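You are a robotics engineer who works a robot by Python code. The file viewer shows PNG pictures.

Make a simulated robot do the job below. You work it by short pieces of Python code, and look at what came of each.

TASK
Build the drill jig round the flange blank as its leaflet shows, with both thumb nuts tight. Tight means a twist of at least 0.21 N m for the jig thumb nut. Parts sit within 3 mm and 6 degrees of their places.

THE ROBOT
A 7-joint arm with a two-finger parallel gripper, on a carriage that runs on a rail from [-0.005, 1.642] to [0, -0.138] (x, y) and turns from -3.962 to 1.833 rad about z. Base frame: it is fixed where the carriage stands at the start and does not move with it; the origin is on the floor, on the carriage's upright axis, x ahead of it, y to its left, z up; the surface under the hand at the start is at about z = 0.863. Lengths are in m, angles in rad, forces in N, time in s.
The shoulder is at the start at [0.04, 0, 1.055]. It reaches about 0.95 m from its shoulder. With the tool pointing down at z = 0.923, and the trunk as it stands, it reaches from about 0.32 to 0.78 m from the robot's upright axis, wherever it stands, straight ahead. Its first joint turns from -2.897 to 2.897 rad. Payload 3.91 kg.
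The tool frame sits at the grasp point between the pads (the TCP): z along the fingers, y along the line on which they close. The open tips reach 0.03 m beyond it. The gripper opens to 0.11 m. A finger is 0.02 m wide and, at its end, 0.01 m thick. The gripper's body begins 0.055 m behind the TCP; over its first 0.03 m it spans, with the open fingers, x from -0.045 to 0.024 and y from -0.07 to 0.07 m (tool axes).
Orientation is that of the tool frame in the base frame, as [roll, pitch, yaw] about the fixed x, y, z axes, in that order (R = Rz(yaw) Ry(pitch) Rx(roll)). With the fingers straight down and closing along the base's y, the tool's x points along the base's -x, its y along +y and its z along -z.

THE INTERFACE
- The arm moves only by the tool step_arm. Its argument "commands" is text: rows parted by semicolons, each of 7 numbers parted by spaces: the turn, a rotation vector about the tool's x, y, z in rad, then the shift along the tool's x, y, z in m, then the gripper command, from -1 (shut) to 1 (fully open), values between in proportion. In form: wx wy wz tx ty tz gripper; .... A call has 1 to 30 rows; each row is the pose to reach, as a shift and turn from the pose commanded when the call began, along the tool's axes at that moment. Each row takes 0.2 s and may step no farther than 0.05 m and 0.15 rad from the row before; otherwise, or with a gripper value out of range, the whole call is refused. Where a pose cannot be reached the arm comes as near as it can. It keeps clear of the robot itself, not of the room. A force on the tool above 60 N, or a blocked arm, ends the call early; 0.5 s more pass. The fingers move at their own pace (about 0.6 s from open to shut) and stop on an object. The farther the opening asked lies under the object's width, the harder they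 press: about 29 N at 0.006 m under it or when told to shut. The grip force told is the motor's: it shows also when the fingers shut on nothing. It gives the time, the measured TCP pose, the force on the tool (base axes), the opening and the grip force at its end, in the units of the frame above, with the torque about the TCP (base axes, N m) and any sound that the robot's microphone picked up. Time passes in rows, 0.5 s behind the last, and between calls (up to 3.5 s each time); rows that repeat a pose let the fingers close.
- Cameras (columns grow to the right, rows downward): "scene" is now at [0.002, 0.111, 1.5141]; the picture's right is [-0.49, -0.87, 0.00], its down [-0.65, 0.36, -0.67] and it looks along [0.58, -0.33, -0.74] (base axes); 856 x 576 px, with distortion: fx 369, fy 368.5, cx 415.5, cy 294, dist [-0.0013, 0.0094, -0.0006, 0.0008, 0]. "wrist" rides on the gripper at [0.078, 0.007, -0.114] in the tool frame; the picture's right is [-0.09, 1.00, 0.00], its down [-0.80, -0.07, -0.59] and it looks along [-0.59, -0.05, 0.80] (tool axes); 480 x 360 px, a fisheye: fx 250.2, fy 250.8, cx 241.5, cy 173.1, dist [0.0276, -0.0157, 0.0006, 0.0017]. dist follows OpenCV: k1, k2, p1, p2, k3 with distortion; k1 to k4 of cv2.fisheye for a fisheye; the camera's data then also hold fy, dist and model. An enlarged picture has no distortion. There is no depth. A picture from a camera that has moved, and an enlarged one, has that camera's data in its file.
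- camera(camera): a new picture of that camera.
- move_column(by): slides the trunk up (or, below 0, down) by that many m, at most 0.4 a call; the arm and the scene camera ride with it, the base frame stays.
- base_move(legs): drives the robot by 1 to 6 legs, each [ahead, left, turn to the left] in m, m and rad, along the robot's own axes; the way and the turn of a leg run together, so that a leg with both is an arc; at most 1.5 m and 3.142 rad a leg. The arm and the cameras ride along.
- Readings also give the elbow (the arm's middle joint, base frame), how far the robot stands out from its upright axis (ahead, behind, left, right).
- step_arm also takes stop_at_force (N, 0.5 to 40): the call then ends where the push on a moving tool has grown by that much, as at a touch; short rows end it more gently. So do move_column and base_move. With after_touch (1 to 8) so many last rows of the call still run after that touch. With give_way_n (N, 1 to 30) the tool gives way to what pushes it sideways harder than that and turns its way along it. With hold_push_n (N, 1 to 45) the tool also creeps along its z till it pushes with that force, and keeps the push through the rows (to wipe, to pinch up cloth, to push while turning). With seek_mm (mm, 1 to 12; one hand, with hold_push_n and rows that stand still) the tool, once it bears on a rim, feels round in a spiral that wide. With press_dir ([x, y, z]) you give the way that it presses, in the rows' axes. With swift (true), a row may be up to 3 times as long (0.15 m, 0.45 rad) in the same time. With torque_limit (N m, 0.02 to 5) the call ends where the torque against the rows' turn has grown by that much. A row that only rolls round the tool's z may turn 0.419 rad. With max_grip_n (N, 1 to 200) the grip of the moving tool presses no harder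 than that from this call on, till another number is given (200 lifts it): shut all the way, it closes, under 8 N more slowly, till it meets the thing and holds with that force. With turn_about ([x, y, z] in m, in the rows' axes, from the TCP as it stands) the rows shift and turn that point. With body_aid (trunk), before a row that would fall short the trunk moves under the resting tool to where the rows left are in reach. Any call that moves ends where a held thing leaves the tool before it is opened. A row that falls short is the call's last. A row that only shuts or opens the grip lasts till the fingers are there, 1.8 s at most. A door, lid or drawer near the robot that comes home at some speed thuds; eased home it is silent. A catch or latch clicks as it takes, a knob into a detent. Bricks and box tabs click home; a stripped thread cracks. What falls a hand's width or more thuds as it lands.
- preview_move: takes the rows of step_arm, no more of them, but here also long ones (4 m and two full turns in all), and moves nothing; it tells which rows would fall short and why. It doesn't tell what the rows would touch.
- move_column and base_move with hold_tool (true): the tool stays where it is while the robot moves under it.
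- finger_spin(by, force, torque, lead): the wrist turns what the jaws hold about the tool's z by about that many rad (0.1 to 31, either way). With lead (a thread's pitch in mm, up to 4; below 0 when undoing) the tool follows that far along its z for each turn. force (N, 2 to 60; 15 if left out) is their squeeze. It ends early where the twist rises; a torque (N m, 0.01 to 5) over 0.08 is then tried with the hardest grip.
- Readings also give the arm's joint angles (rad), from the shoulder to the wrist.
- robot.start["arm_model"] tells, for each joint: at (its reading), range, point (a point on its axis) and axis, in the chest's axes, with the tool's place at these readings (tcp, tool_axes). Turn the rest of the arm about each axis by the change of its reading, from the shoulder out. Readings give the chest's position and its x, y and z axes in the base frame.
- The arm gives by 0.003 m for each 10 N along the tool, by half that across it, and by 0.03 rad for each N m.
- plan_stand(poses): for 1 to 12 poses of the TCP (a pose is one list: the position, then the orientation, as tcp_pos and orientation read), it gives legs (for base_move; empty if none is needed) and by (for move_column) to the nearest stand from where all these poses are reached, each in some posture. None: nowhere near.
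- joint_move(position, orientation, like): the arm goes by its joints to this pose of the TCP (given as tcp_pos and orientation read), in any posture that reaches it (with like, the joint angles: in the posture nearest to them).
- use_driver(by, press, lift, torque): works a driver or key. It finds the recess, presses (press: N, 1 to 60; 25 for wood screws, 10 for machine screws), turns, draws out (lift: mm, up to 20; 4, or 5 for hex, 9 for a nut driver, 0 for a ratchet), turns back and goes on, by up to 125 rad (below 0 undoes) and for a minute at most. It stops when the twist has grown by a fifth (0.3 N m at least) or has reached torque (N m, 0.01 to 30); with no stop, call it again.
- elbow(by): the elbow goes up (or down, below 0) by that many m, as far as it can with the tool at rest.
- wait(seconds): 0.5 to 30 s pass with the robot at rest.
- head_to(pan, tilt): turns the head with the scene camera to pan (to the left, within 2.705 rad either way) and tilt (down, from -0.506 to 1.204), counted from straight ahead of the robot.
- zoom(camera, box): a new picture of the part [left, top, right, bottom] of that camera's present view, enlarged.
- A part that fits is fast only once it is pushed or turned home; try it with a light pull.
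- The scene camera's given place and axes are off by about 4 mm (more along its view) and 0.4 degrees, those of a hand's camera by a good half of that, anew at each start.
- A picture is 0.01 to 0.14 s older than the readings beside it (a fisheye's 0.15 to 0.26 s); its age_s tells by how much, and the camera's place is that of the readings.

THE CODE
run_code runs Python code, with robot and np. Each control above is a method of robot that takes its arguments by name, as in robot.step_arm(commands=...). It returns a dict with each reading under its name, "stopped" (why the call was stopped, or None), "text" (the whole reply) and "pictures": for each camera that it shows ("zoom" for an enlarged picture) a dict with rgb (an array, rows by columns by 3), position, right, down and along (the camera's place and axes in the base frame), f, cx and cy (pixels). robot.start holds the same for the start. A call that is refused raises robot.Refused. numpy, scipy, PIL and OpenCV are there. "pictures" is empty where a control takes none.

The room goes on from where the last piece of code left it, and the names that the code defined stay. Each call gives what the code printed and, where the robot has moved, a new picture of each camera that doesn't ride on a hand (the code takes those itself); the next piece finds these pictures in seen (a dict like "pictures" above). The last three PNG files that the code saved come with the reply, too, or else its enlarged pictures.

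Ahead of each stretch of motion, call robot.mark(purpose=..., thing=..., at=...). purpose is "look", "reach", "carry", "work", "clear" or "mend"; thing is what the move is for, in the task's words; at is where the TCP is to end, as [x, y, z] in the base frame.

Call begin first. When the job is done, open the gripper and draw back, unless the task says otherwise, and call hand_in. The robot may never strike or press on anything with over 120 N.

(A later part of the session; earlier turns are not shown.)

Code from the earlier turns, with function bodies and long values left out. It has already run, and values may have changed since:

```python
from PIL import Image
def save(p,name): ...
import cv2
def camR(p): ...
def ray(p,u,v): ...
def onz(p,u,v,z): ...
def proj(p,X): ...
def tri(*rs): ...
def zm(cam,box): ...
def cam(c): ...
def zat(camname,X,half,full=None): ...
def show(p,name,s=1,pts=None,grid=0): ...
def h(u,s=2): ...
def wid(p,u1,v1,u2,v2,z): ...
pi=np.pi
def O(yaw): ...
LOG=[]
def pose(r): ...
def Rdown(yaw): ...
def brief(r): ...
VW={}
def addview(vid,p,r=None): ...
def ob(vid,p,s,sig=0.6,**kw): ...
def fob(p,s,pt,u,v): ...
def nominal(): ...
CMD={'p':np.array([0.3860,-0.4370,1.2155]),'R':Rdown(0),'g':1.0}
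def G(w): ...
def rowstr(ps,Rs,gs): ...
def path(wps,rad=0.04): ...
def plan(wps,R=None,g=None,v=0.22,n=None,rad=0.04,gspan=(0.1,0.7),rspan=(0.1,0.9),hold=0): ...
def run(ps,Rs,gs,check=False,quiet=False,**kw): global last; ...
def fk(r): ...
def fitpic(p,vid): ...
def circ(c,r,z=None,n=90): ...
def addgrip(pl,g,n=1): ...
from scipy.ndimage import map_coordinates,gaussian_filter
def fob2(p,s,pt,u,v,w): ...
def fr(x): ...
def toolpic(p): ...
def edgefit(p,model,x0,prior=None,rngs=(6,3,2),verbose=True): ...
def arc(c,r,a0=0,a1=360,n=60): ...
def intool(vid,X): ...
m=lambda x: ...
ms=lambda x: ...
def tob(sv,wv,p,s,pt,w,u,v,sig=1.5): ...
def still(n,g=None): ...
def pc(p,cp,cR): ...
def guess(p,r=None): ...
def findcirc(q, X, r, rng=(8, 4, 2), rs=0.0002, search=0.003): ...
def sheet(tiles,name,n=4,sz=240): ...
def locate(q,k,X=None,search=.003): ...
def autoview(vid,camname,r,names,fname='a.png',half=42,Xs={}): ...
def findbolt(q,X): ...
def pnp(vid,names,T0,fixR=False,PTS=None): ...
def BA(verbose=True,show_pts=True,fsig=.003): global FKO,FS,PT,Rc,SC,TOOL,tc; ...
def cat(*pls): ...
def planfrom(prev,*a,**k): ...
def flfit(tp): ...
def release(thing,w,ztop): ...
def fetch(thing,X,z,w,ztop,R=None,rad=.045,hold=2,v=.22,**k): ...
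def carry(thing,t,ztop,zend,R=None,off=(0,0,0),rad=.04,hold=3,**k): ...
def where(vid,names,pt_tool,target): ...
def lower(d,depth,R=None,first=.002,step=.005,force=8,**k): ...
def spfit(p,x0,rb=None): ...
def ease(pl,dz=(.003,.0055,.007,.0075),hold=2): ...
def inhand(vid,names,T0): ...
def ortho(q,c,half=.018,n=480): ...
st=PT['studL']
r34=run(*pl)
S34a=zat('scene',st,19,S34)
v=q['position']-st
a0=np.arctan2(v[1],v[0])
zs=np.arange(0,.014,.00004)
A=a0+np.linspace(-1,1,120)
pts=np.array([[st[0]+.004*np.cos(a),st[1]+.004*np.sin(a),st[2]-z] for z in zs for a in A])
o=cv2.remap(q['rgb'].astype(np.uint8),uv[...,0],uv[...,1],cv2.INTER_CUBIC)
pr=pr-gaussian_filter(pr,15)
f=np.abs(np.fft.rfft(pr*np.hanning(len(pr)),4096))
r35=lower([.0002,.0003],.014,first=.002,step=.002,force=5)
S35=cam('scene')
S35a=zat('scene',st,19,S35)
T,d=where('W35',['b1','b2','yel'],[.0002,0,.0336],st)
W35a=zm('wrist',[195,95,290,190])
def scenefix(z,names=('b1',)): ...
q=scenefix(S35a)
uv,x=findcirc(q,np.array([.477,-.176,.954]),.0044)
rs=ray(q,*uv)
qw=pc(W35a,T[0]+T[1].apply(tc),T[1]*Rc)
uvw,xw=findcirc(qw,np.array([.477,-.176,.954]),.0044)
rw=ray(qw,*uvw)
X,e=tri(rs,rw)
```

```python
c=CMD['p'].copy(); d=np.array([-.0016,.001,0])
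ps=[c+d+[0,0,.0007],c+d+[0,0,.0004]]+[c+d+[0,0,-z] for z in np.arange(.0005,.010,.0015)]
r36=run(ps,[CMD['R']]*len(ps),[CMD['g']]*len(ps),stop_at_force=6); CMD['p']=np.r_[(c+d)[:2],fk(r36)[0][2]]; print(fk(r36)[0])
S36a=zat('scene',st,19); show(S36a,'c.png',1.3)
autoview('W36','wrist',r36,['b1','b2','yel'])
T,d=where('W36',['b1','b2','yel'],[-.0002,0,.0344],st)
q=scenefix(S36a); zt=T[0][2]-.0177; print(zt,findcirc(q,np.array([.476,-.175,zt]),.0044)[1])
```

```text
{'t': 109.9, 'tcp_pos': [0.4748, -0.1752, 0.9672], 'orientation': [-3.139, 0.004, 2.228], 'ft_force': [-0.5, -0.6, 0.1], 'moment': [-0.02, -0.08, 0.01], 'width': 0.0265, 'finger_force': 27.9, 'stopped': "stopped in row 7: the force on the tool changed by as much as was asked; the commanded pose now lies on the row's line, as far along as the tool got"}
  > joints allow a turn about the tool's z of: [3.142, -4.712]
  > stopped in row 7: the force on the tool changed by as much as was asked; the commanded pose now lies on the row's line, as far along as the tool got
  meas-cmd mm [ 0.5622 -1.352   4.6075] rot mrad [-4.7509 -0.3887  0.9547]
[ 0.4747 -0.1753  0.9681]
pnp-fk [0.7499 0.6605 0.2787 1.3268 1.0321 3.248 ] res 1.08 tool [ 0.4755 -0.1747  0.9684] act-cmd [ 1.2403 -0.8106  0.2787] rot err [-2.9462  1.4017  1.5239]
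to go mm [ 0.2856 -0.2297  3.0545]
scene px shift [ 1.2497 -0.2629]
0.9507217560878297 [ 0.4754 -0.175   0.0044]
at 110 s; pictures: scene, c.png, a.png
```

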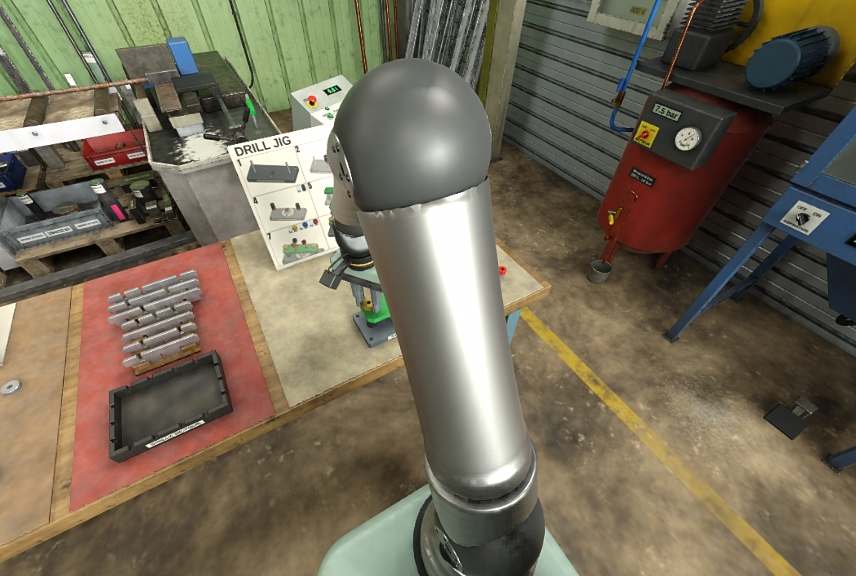

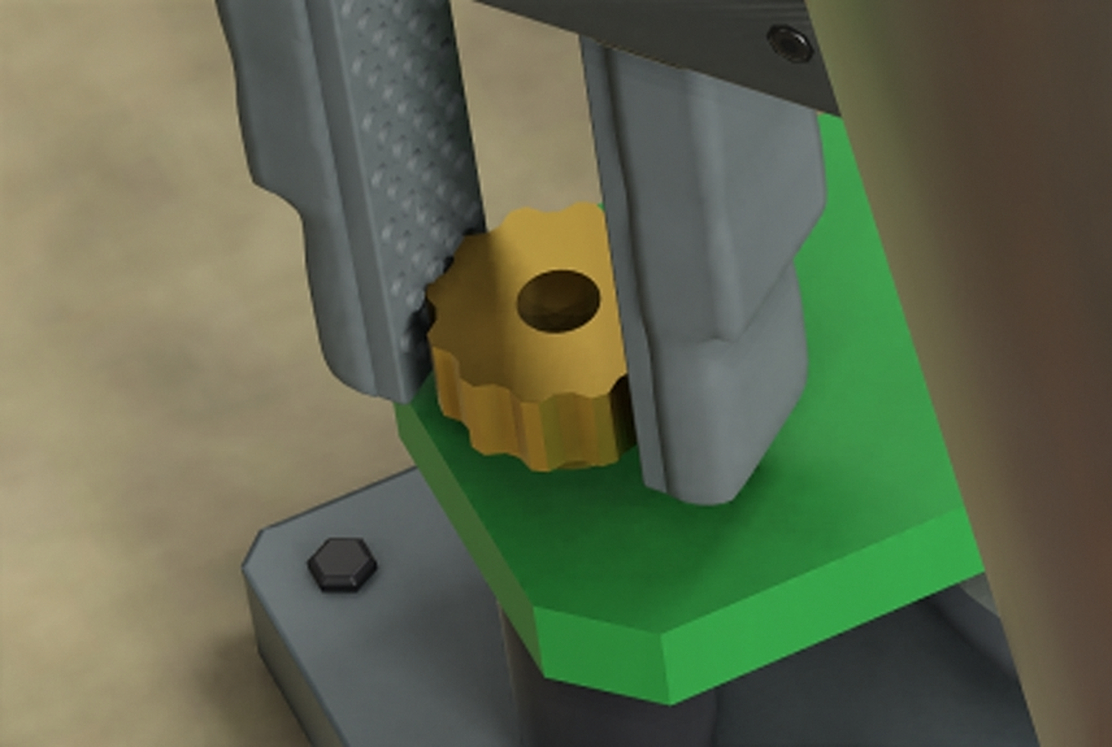

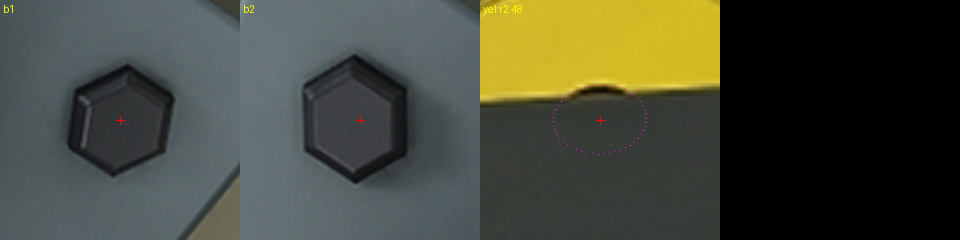

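```python
robot.mark(purpose='work',thing='thumb nut',at=[.4758,-.1751,.963])
r37=robot.finger_spin(by=31,lead=1.25,torque=0.3,force=15); last=r37; print(r37['text']); print(fk(r37)[0])
S37a=zat('scene',st,19); show(S37a,'c.png',1.3)
W37a=zm('wrist',[175,75,310,200]); show(W37a,'b.png',2)
```

```text
t: 176.1
tcp_pos: [0.4758, -0.1757, 0.9648]
orientation: [-3.124, 0.001, -0.578]
ft_force: [0.5, 0.4, -0.1]
mean force: [-0.09, -0.09, 0.16]
moment: [-0.02, -0.03, 0.05]
width: 0.0418
finger_force: 0.1
joint angles: [-0.768, 0.586, -1.103, 2.047, 0.689, 0.927, 3.004]
elbow: [0.2265, -0.0006, 1.3634]
trunk travel left (down, up): [-0.5, 0.09]
robot x, y, heading: [-0.0008, -0.128, -0.001]
stands out: [0.561, 0.209, 1.984, 0.217]
chest position: [0.0011, -0.1316, 1.0558]
chest axes: [[1.0, 0.0, 0.0], [0.0, 1.0, 0.0], [0.0, 0.0, 1.0]]
head pan, tilt: [-0.511, 0.836]
fingers rolled: 21.642
strokes: 8
[ 0.4747 -0.1754  0.9637]
at 176 s; pictures: scene, c.png, b.png
```

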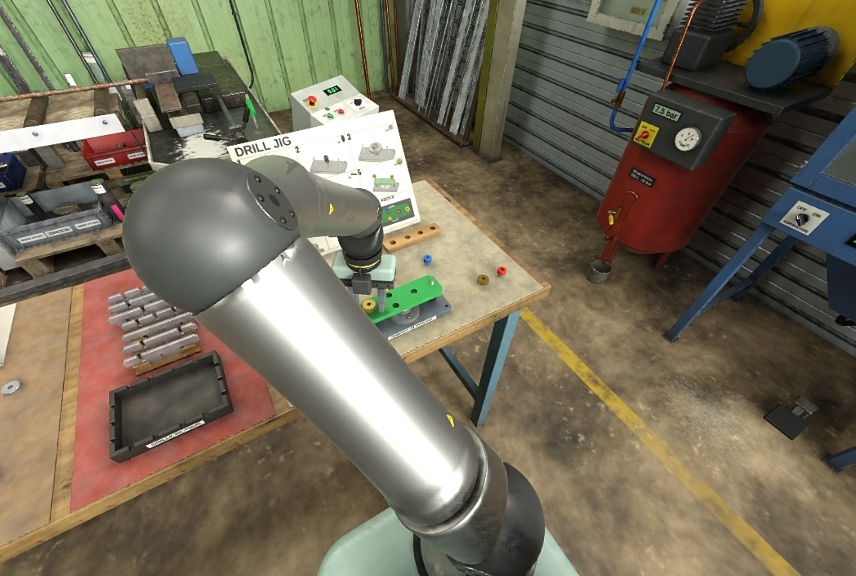

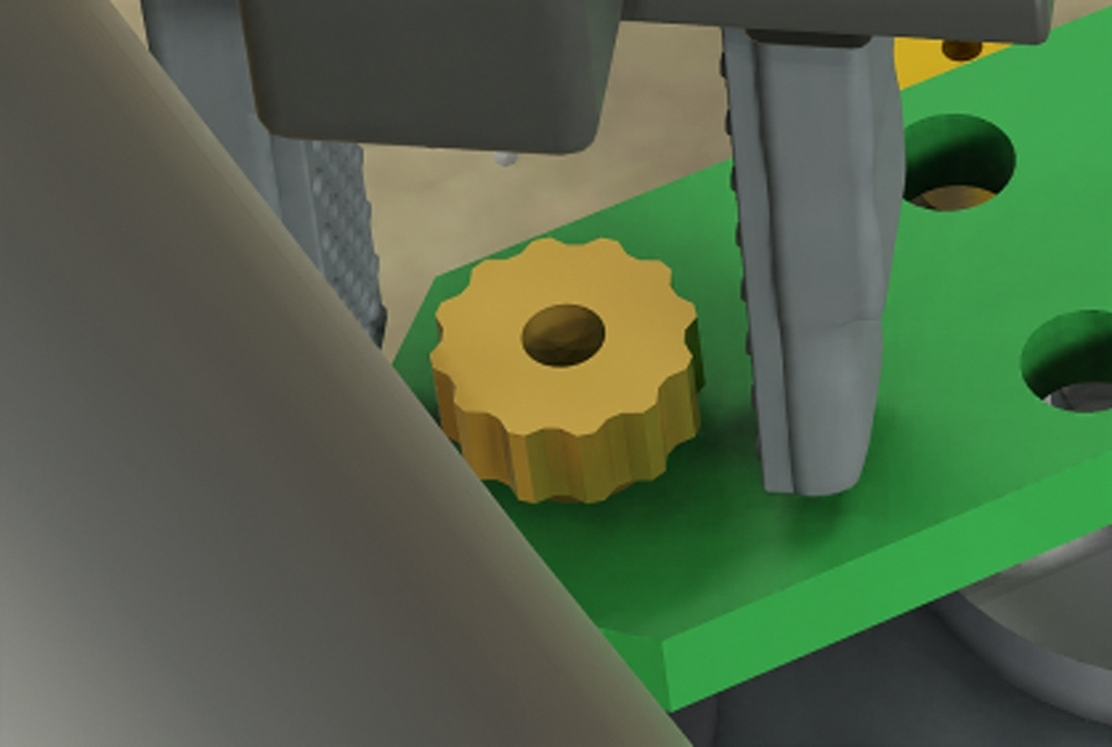

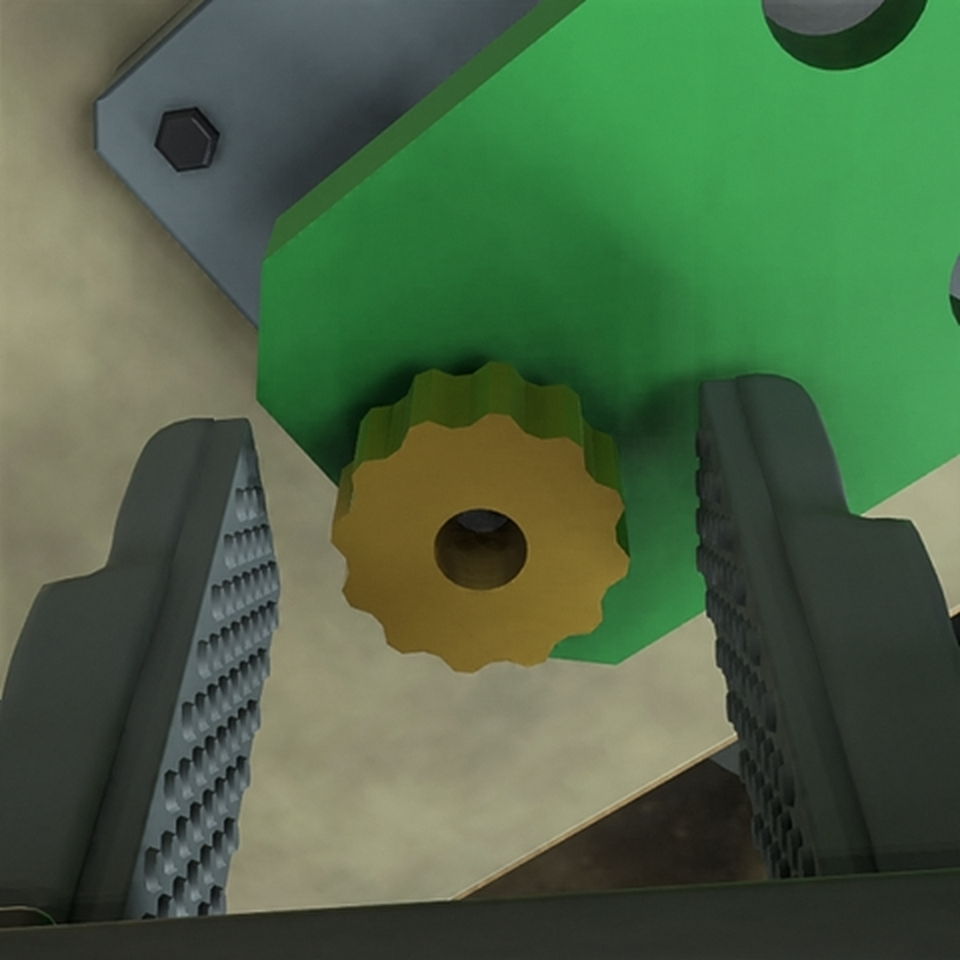

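```python
print(r37['stopped'])
def nuttop(z,st,names=('b1',)):
    q=scenefix(z,names) if names else fitpic(z,'S7'); uv,x=findcirc(q,np.array([st[0],st[1],.946]),.0044,search=.005)
    X,e=tri(ray(q,*uv),(np.array(st),np.array([0,0,1.]))); print('nut top',X,e); return X
nuttop(S37a,st,()); nuttop(S36a,st,())
tp=toolpic(W37a); print(findcirc(tp,np.array([0,0,.018]),.0044)[1], fk(r37)[1].as_euler('xyz'))
```

```text
None
nut top [ 0.4758 -0.1752  0.9447] [7.456490777980024e-05, 7.45649077798372e-05]
nut top [ 0.4758 -0.1752  0.9502] [8.067169337640702e-05, 8.067169337635949e-05]
[ 0.0001 -0.0001  0.0044] [-3.124   0.0017 -0.5771]
at 176 s; pictures: none, as the robot has not moved
```

```python
r38=robot.finger_spin(by=9,lead=1.25,torque=0.3,force=15); last=r38; print(r38['text']); print(fk(r38)[0],r38['stopped'])
S38a=zat('scene',st,19); show(S38a,'c.png',1.3)
W38a=zm('wrist',[175,75,310,200]); show(W38a,'b.png',2)
nuttop(S38a,st,())
```

```text
t: 213.0
tcp_pos: [0.4758, -0.1763, 0.9645]
orientation: [-3.131, -0.011, -0.16]
ft_force: [-0.1, 0.1, -0.4]
mean force: [0.04, -0.41, -0.19]
moment: [0.02, -0.04, 0.0]
width: 0.0418
finger_force: 0.2
joint angles: [-0.63, 0.475, -0.894, 2.047, 0.515, 0.841, 2.738]
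elbow: [0.2151, -0.0384, 1.3847]
trunk travel left (down, up): [-0.501, 0.089]
robot x, y, heading: [-0.0008, -0.128, -0.001]
stands out: [0.576, 0.209, 1.984, 0.217]
chest position: [0.0011, -0.1316, 1.0558]
chest axes: [[1.0, 0.0, 0.0], [0.0, 1.0, 0.0], [0.0, 0.0, 1.0]]
head pan, tilt: [-0.511, 0.836]
fingers rolled: 9.006
strokes: 4
[ 0.4758 -0.1756  0.9637] None
nut top [ 0.4752 -0.177   0.9478] [0.0019749973326645045, 0.001974997332664525]
at 213 s; pictures: scene, c.png, b.png
```

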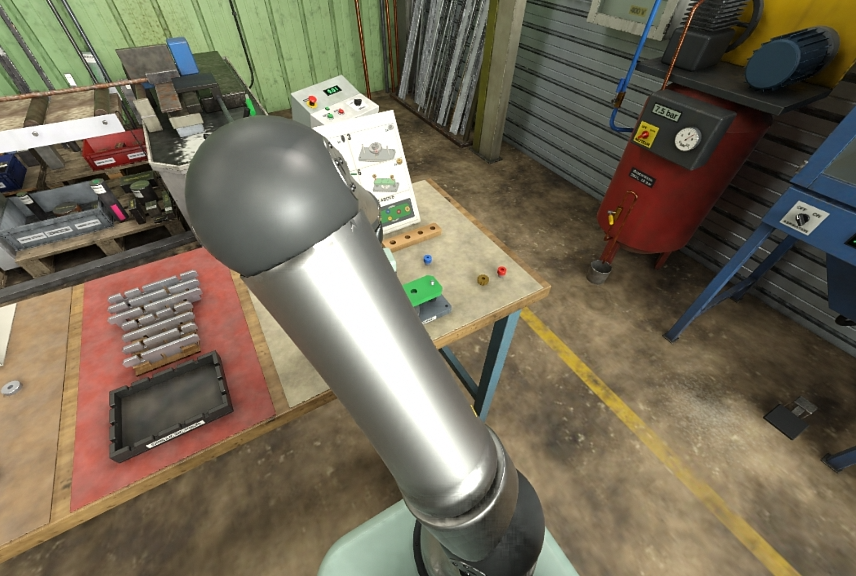

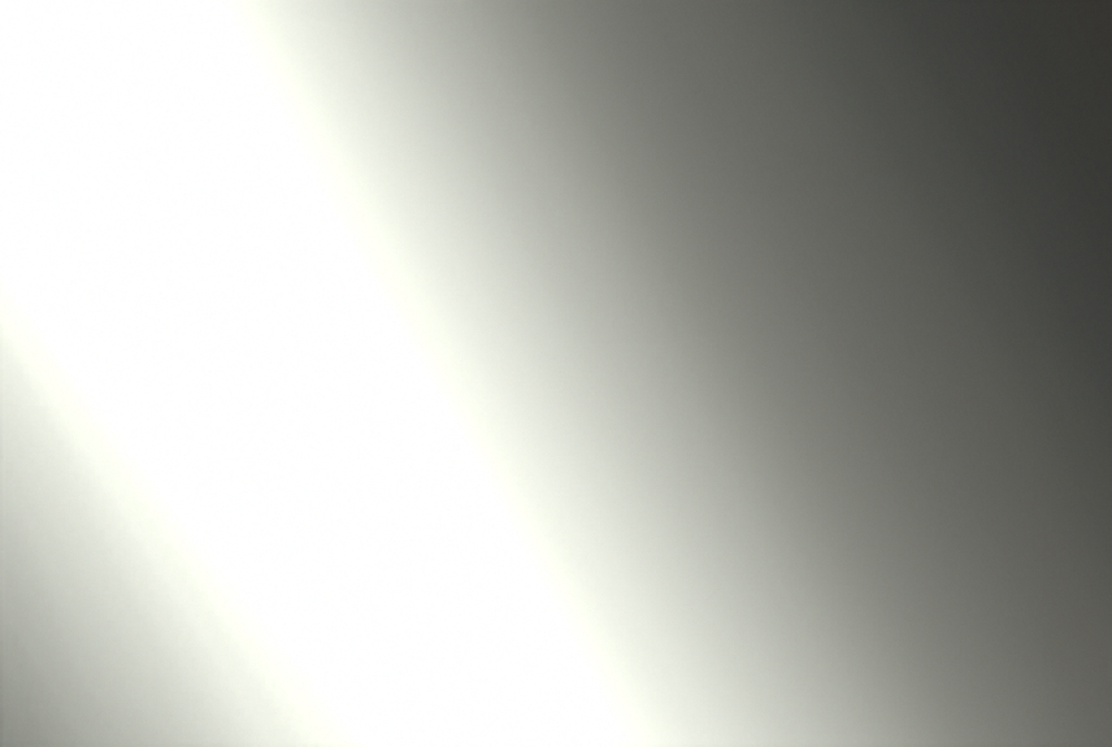

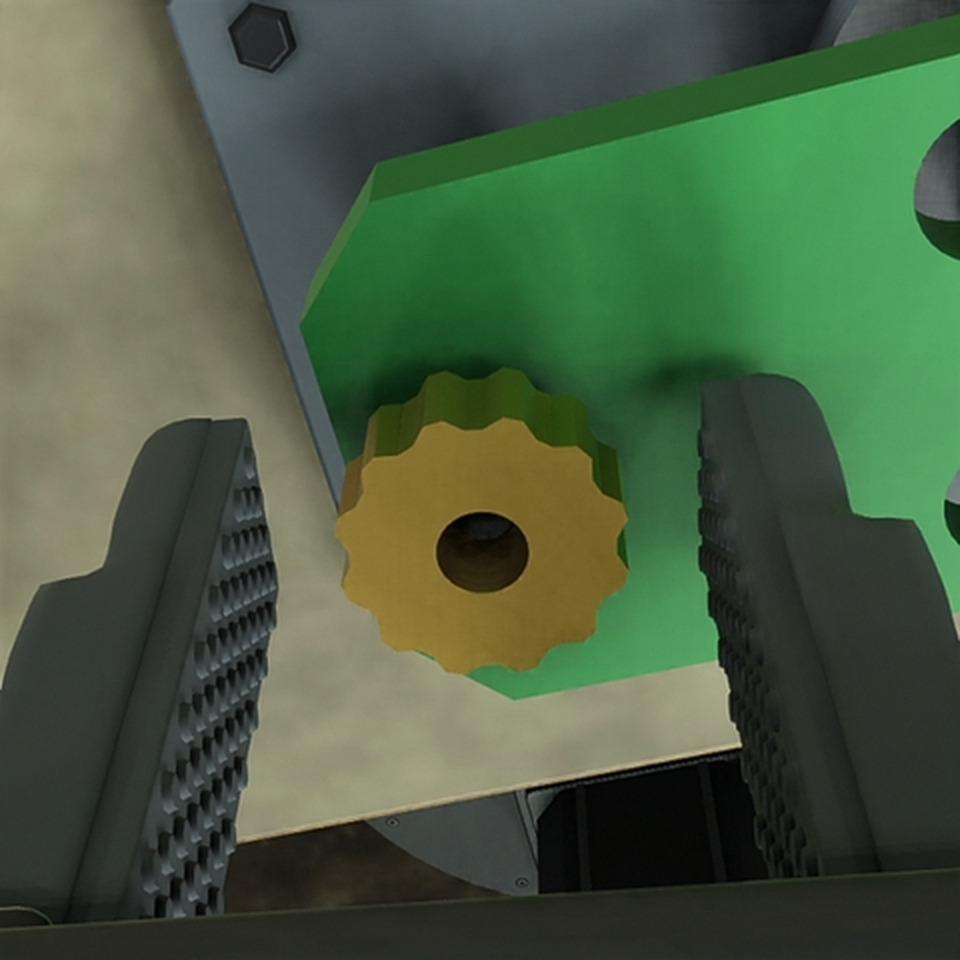

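```python
def phase(p,r,zt=.018,name=None):
    tp=toolpic(p); _,x=findcirc(tp,np.array([0,0,zt]),.0044)
    A=np.radians(np.r_[np.arange(95,265,1.)]); im=p['rgb'].astype(float)
    best=[]
    rr=np.arange(.0115,.0155,.00004); rad=[]
    for a in A:
        uv=proj(tp,np.c_[x[0]+rr*np.cos(a),x[1]+rr*np.sin(a),np.full(len(rr),zt)])
        V=np.stack([map_coordinates(im[...,k],[uv[:,1],uv[:,0]],order=1) for k in range(3)],-1); g=np.linalg.norm(V[6:]-V[:-6],axis=1); rad.append(rr[3+g.argmax()])
    rad=np.array(rad); c=np.sum((rad-rad.mean())*np.exp(12j*A)); ph=np.angle(c)/12
    d=fk(r)[1].apply([np.cos(ph),np.sin(ph),0]); w=np.degrees(np.arctan2(d[1],d[0]))%30
    print('centre',x*1e3,'r',rad.mean()*1e3,'lobe in tool %.1f, in world %.1f'%(np.degrees(ph)%30,w)); return w
phase(W35a,r35);phase(W37a,r37);phase(W38a,r38)
print({k:v for k,v in r38.items() if k not in('text','pictures')})
W38=cam('wrist'); show(W38,'a.png',2)
show(zm('wrist',[222,120,268,166]),'b.png',2)
```

```text
centre [-0.556  -0.0486  4.3716] r 13.521176470588243 lobe in tool 16.2, in world 21.4
centre [ 0.1041 -0.076   4.3529] r 13.395294117647062 lobe in tool 11.2, in world 15.8
centre [-0.2143  0.0735  4.3313] r 13.390588235294121 lobe in tool 15.6, in world 5.3
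{'stopped': None, 't': 213.0, 'tcp_pos': [0.4758, -0.1763, 0.9645], 'orientation': [-3.131, -0.011, -0.16], 'ft_force': [-0.1, 0.1, -0.4], 'mean force': [0.04, -0.41, -0.19], 'moment': [0.02, -0.04, 0.0], 'width': 0.0418, 'finger_force': 0.2, 'joint angles': [-0.63, 0.475, -0.894, 2.047, 0.515, 0.841, 2.738], 'elbow': [0.2151, -0.0384, 1.3847], 'trunk travel left (down, up)': [-0.501, 0.089], 'robot x, y, heading': [-0.0008, -0.128, -0.001], 'stands out': [0.576, 0.209, 1.984, 0.217], 'chest position': [0.0011, -0.1316, 1.0558], 'chest axes': [[1.0, 0.0, 0.0], [0.0, 1.0, 0.0], [0.0, 0.0, 1.0]], 'head pan, tilt': [-0.511, 0.836], 'fingers rolled': 9.006, 'strokes': 4}
at 213 s; pictures: a.png, b.png
```

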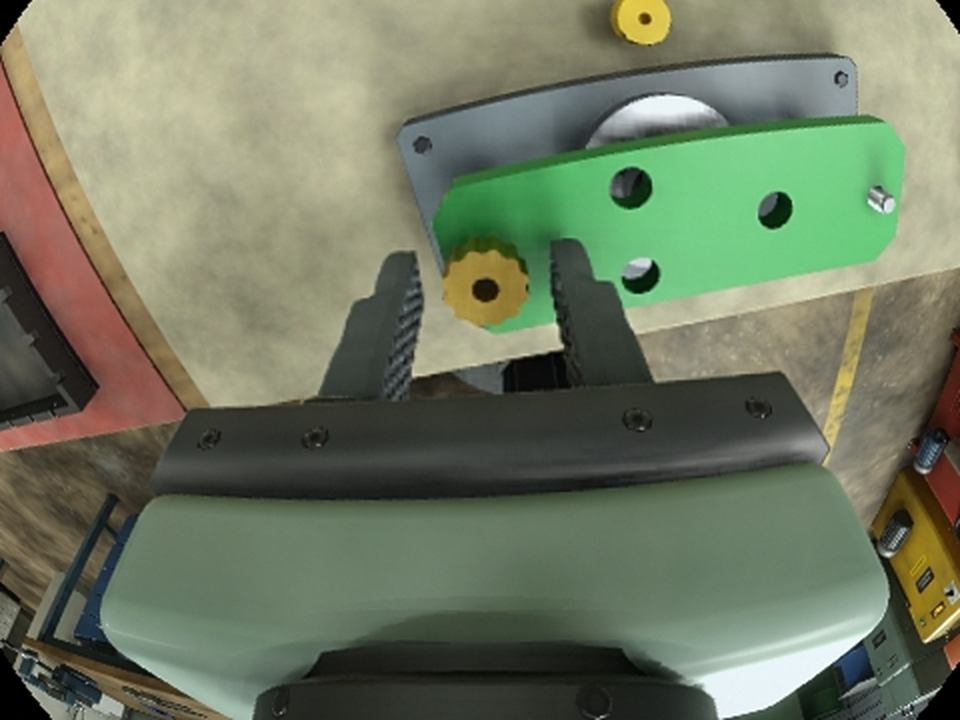

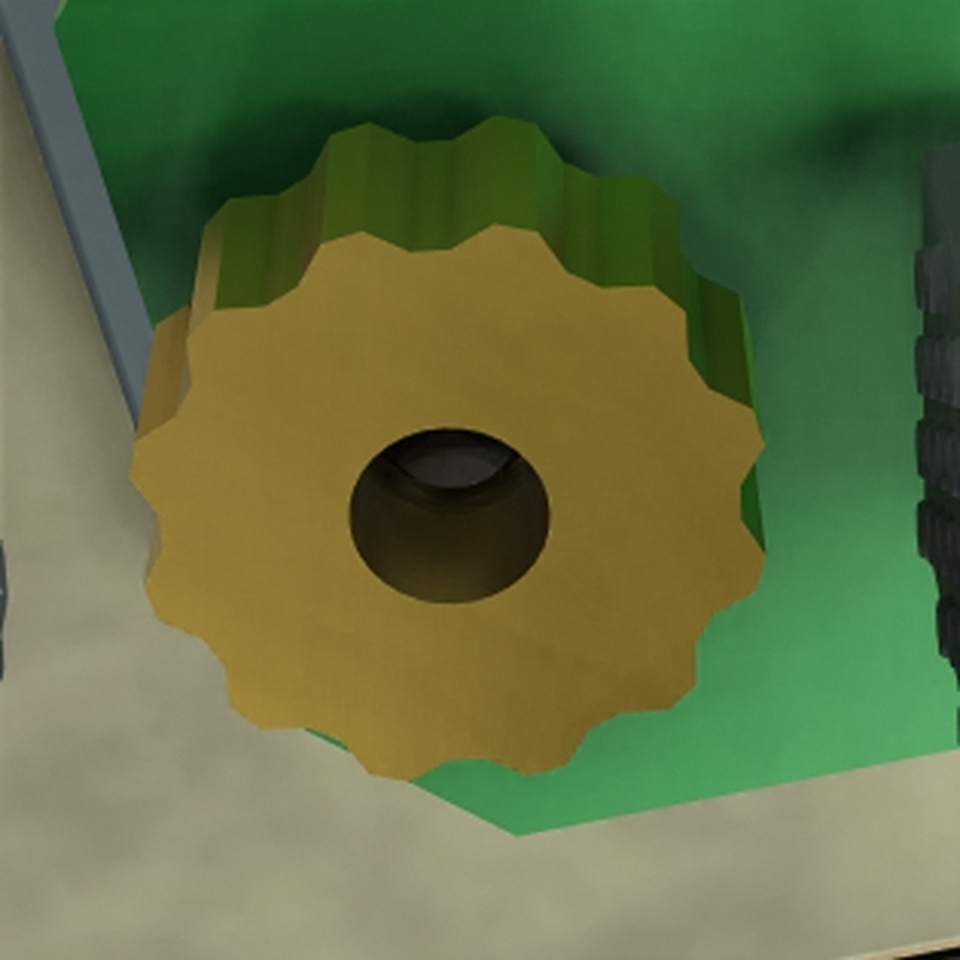

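```python
def roll(a,n,g=None,hold=0,smooth=True,**kw):
    T_=np.arange(1,n+1)/n; S=T_*T_*(3-2*T_) if smooth else T_
    g=CMD['g'] if g is None else g
    rows=['0 0 %.5f 0 0 0 %.4f'%(a*s,g) for s in list(S)+[1]*hold]
    global last
    r=robot.step_arm(commands='; '.join(rows),**kw); last=r; LOG.append(r); CMD['g']=g; brief(r); print(r['joint angles'],fk(r)[0]); return r
CMD['g']=G(.0418)
r39=roll(-2.094,8,hold=2)
W39a=zm('wrist',[175,75,310,200]); phase(W39a,r39); show(W39a,'b.png',2)
```

```text
{'t': 215.1, 'tcp_pos': [0.4755, -0.1766, 0.9646], 'orientation': [3.127, -0.009, 1.939], 'ft_force': [0.7, -0.2, 0.7], 'moment': [0.0, 0.02, 0.02], 'width': 0.0418, 'finger_force': 0.0, 'stopped': None}
  > mean force: [-0.12, -0.01, 0.14]
  > joints allow a turn about the tool's z of: [2.793, -5.061]
[-0.241, 0.354, -0.408, 2.046, 0.22, 0.771, 0.899] [ 0.4758 -0.1754  0.9642]
centre [ 1.7463 -0.2057  4.3275] r 13.258352941176474 lobe in tool 15.9, in world 5.3
at 215 s; pictures: scene, b.png
```

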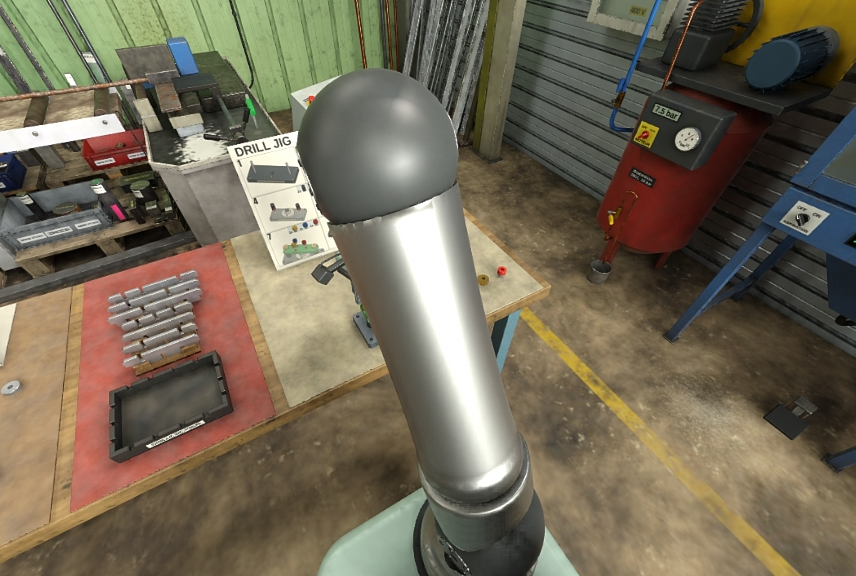

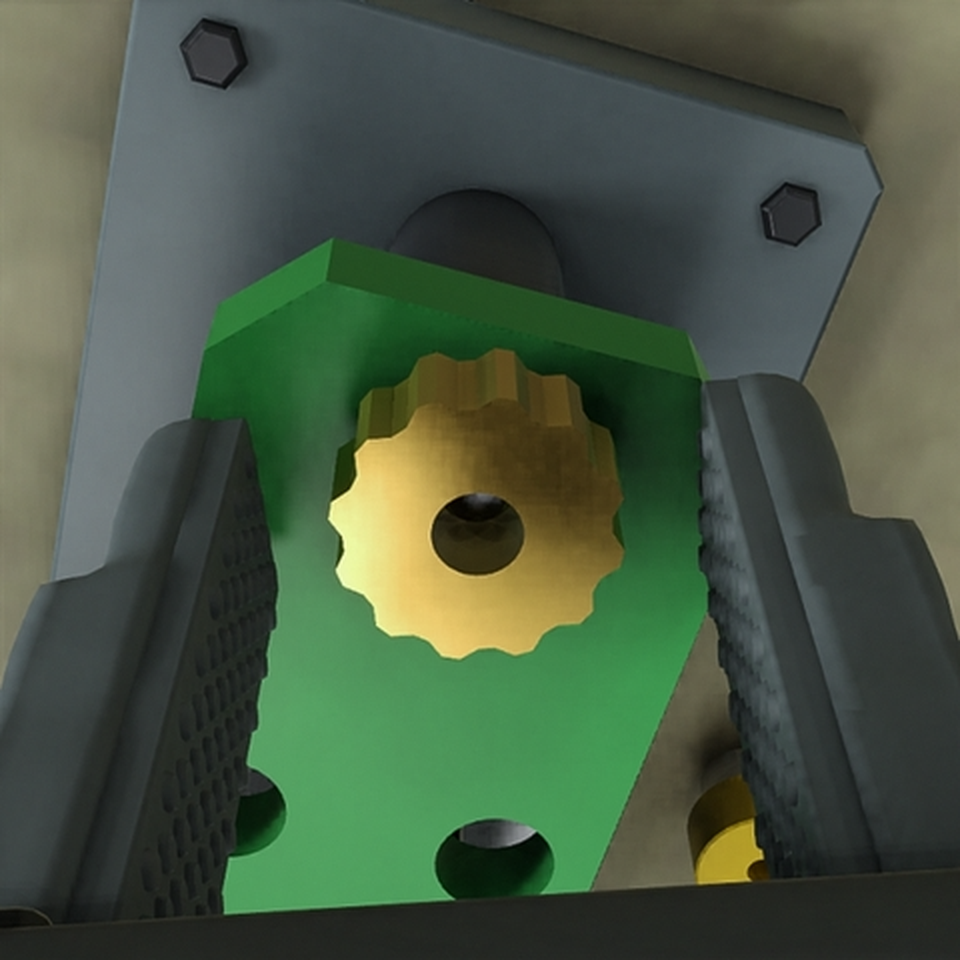

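```python
p_,R_=fk(r39); CMD.update(p=p_+FKO,R=R_)
yw=R_.as_euler('xyz')[2]-pi; Ru=Rdown(yw)
t=CMD['p']+R_.apply([.0009,-.0002,.0195])+[0,0,.0183]; print(CMD['p'],t)
r40=run([t]*5,[Ru]*5,[G(.036),G(.033),-1,-1,-1])
W40a=zm('wrist',[175,75,310,200]); phase(W40a,r40)
r41=roll(.6,24,smooth=False,torque_limit=.3)
W41a=zm('wrist',[175,75,310,200]); phase(W41a,r41); show(W41a,'b.png',2)
```

```text
[ 0.4763 -0.1756  0.9639] [ 0.476  -0.1745  0.9627]
{'t': 216.6, 'tcp_pos': [0.4755, -0.1746, 0.9651], 'orientation': [-3.141, 0.002, 1.938], 'ft_force': [-1.8, -0.8, -0.2], 'moment': [-0.04, 0.04, -0.04], 'width': 0.0268, 'finger_force': 28.7, 'stopped': None}
  > mean force: [-0.77, -0.43, 0.12]
  > joints allow a turn about the tool's z of: [2.793, -5.061]
  meas-cmd mm [-0.5337 -0.0694  2.3902] rot mrad [-2.0792 -0.1678 -2.8048]
centre [-0.4619 -0.0347  4.345 ] r 13.379764705882359 lobe in tool 17.5, in world 3.5
{'t': 220.1, 'tcp_pos': [0.4755, -0.1743, 0.9651], 'orientation': [-3.139, 0.005, 1.775], 'ft_force': [-0.4, 0.6, 0.0], 'moment': [0.0, 0.03, -0.24], 'width': 0.0264, 'finger_force': 28.8, 'stopped': 'stopped in row 8: the torque grew by the amount asked; the commanded pose is now the measured one'}
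  > joints allow a turn about the tool's z of: [2.618, -5.236]
  > stopped in row 8: the torque grew by the amount asked; the commanded pose is now the measured one
[-0.288, 0.365, -0.45, 2.044, 0.216, 0.778, 1.075] [ 0.4748 -0.1738  0.9625]
centre [-0.6829 -0.0308  4.3387] r 13.263294117647064 lobe in tool 10.2, in world 1.6
at 220 s; pictures: scene, b.png
```

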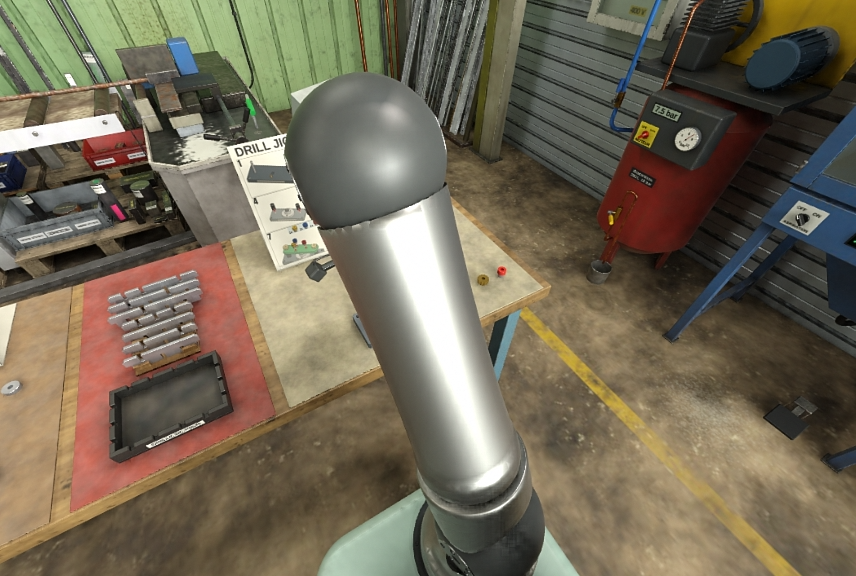

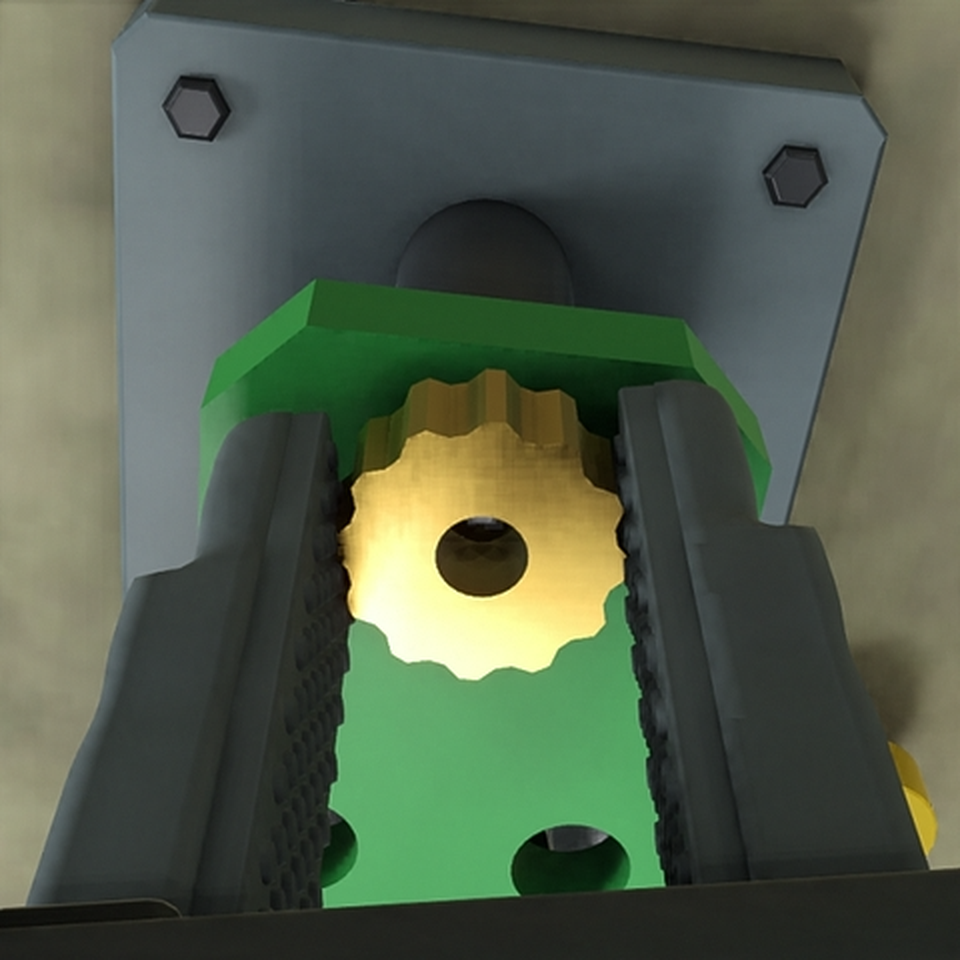

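```python
def twist_step(a,n=2,hold=2):
    rows=['0 0 %.5f 0 0 0 -1'%(a*s) for s in list(np.arange(1,n+1)/n)+[1]*hold]
    global last
    r=robot.step_arm(commands='; '.join(rows)); last=r; LOG.append(r)
    z=zm('wrist',[175,75,310,200]); print('yaw %.3f'%r['orientation'][2],'moment',r['moment'],'w',r['width'],'F',r['ft_force'],r['stopped'],[l for l in r['text'].split('\n') if 'sound' in l or 'heard' in l],end=' '); phase(z,r); return r
for i in range(3):
    r=twist_step(.025)
    if r['moment'][2]>.32: break
```

```text
yaw 1.768 moment [-0.04, 0.05, 0.3] w 0.0264 F [0.4, -0.8, 0.3] None [] centre [-0.6769 -0.0342  4.3372] r 13.265176470588239 lobe in tool 10.1, in world 1.2
yaw 1.741 moment [-0.01, 0.07, 0.28] w 0.0264 F [-0.6, -0.9, 0.1] None [] centre [-0.7716 -0.0366  4.3394] r 13.250117647058827 lobe in tool 9.7, in world 0.2
yaw 1.717 moment [-0.01, 0.03, 0.29] w 0.0264 F [1.8, -1.0, -0.1] None [] centre [-0.7895 -0.0327  4.3388] r 13.286352941176473 lobe in tool 9.2, in world 29.1
at 223 s; pictures: scene, 384_zoom.png, 386_zoom.png, 388_zoom.png
```

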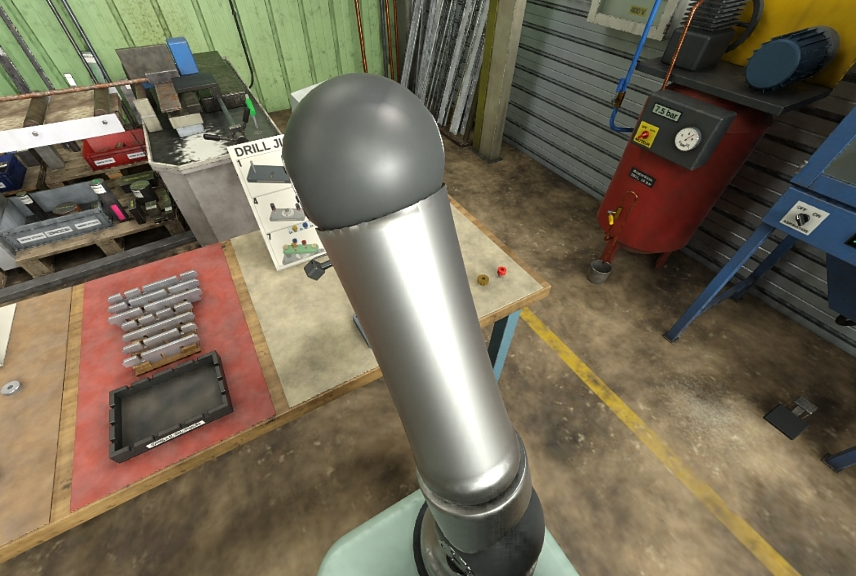

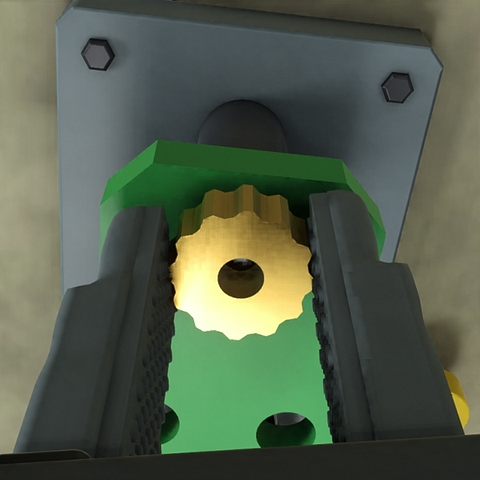

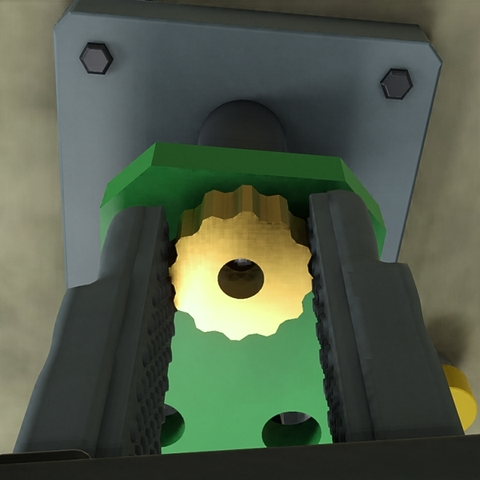

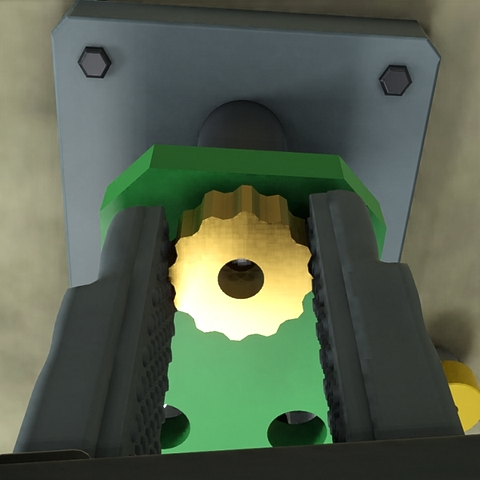

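```python
r42=twist_step(.15,n=5,hold=1); print(r42['text'])
```

```text
yaw 1.567 moment [0.0, -0.03, 0.33] w 0.0269 F [-0.6, -0.2, -0.3] None [] centre [-1.2736 -0.0266  4.3379] r 13.251294117647065 lobe in tool 6.2, in world 23.7
t: 224.1
tcp_pos: [0.4757, -0.1733, 0.9639]
orientation: [-3.141, 0.002, 1.567]
ft_force: [-0.6, -0.2, -0.3]
moment: [0.0, -0.03, 0.33]
width: 0.0269
finger_force: 28.4
joint angles: [-0.325, 0.372, -0.494, 2.042, 0.239, 0.784, 1.262]
elbow: [0.2078, -0.0912, 1.3979]
joints allow a turn about the tool's z of: [2.443, -5.411]
trunk travel left (down, up): [-0.501, 0.089]
robot x, y, heading: [-0.0008, -0.128, -0.001]
stands out: [0.531, 0.209, 1.984, 0.217]
chest position: [0.0011, -0.1316, 1.0558]
chest axes: [[1.0, 0.0, 0.0], [0.0, 1.0, 0.0], [0.0, 0.0, 1.0]]
head pan, tilt: [-0.511, 0.836]
at 224 s; pictures: scene, 391_zoom.png
```

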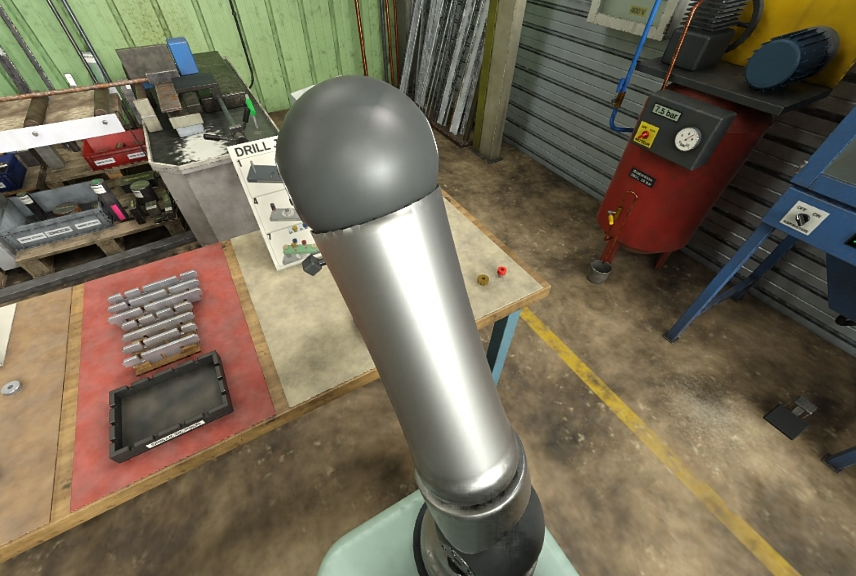

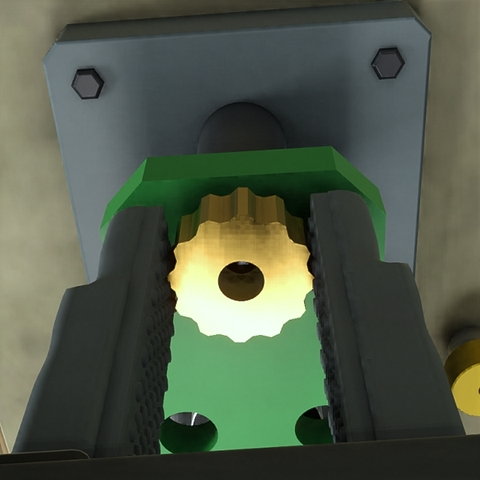

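```python
p_,R_=fk(r42); CMD.update(p=p_+FKO+[0,0,.001],R=R_,g=-1)
release('thumb nut',.042,.995)
Rn2=Rdown(np.radians(-5.3))
c=CMD['p'].copy(); X=PT['nut2']; robot.mark(purpose='reach',thing='thumb nut',at=[X[0],X[1],.897])
pl=plan([[c[0],c[1],1.0],[X[0],X[1],1.0],[X[0],X[1],.9035]],R=Rn2,g=G(.042),rad=.05,gspan=(.35,.65),rspan=(.02,.85))
pl=ease(pl,dz=(.003,.005,.006),hold=2); print(np.round(np.array(pl[0]),3))
r43=run(*pl)
W43=cam('wrist'); show(W43,'b.png',2)
autoview('W43','wrist',r43,['nut2','red','b4','b3'],half=42); print(fk(r43)[0],r43['joint angles'])
T,s=pnp('W43',['nut2','red','b4','b3'],(VW['W43']['fk'][0]+FKO,VW['W43']['fk'][1])); print(s.x*1e3,np.abs(s.fun).max(),T[1].inv().apply(PT['nut2']-T[0]),'rot err',(T[1]*CMD['R'].inv()).as_rotvec()*1e3)
```

```text
[[ 0.476 -0.174  0.967]
 [ 0.476 -0.174  0.975]
 [ 0.476 -0.178  0.987]
 [ 0.475 -0.192  0.996]
 [ 0.475 -0.213  1.   ]
 [ 0.475 -0.236  1.   ]
 [ 0.474 -0.262  1.   ]
 [ 0.474 -0.29   1.   ]
 [ 0.473 -0.319  1.   ]
 [ 0.473 -0.349  1.   ]
 [ 0.472 -0.379  1.   ]
 [ 0.472 -0.408  1.   ]
 [ 0.471 -0.436  0.998]
 [ 0.471 -0.459  0.987]
 [ 0.471 -0.469  0.966]
 [ 0.471 -0.47   0.945]
 [ 0.471 -0.47   0.928]
 [ 0.471 -0.47   0.915]
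 [ 0.471 -0.47   0.906]
 [ 0.471 -0.47   0.904]
 [ 0.471 -0.47   0.9  ]
 [ 0.471 -0.47   0.898]
 [ 0.471 -0.47   0.898]
 [ 0.471 -0.47   0.898]
 [ 0.471 -0.47   0.898]]
{'t': 229.8, 'tcp_pos': [0.4666, -0.4697, 0.898], 'orientation': [3.137, 0.002, 3.036], 'ft_force': [-0.3, 0.6, 0.1], 'moment': [-0.02, -0.03, 0.01], 'width': 0.0415, 'finger_force': 0.0, 'stopped': None}
  > mean force: [-0.51, 0.13, -0.17]
  > joints allow a turn about the tool's z of: [4.363, -3.142]
  meas-cmd mm [-4.2594  0.589   0.5   ] rot mrad [  4.3724  -2.4444 -13.0856]
[ 0.4665 -0.4703  0.8971] [0.504, 0.677, -0.232, 1.695, 0.209, 0.794, -0.73]
[-0.366   0.475   0.6204  0.3487 -0.5995 -1.0793] 2.8958090099865177 [-0.0041  0.0001  0.0184] rot err [  3.3792  -3.073  -12.353 ]
at 230 s; pictures: scene, b.png, a.png
```

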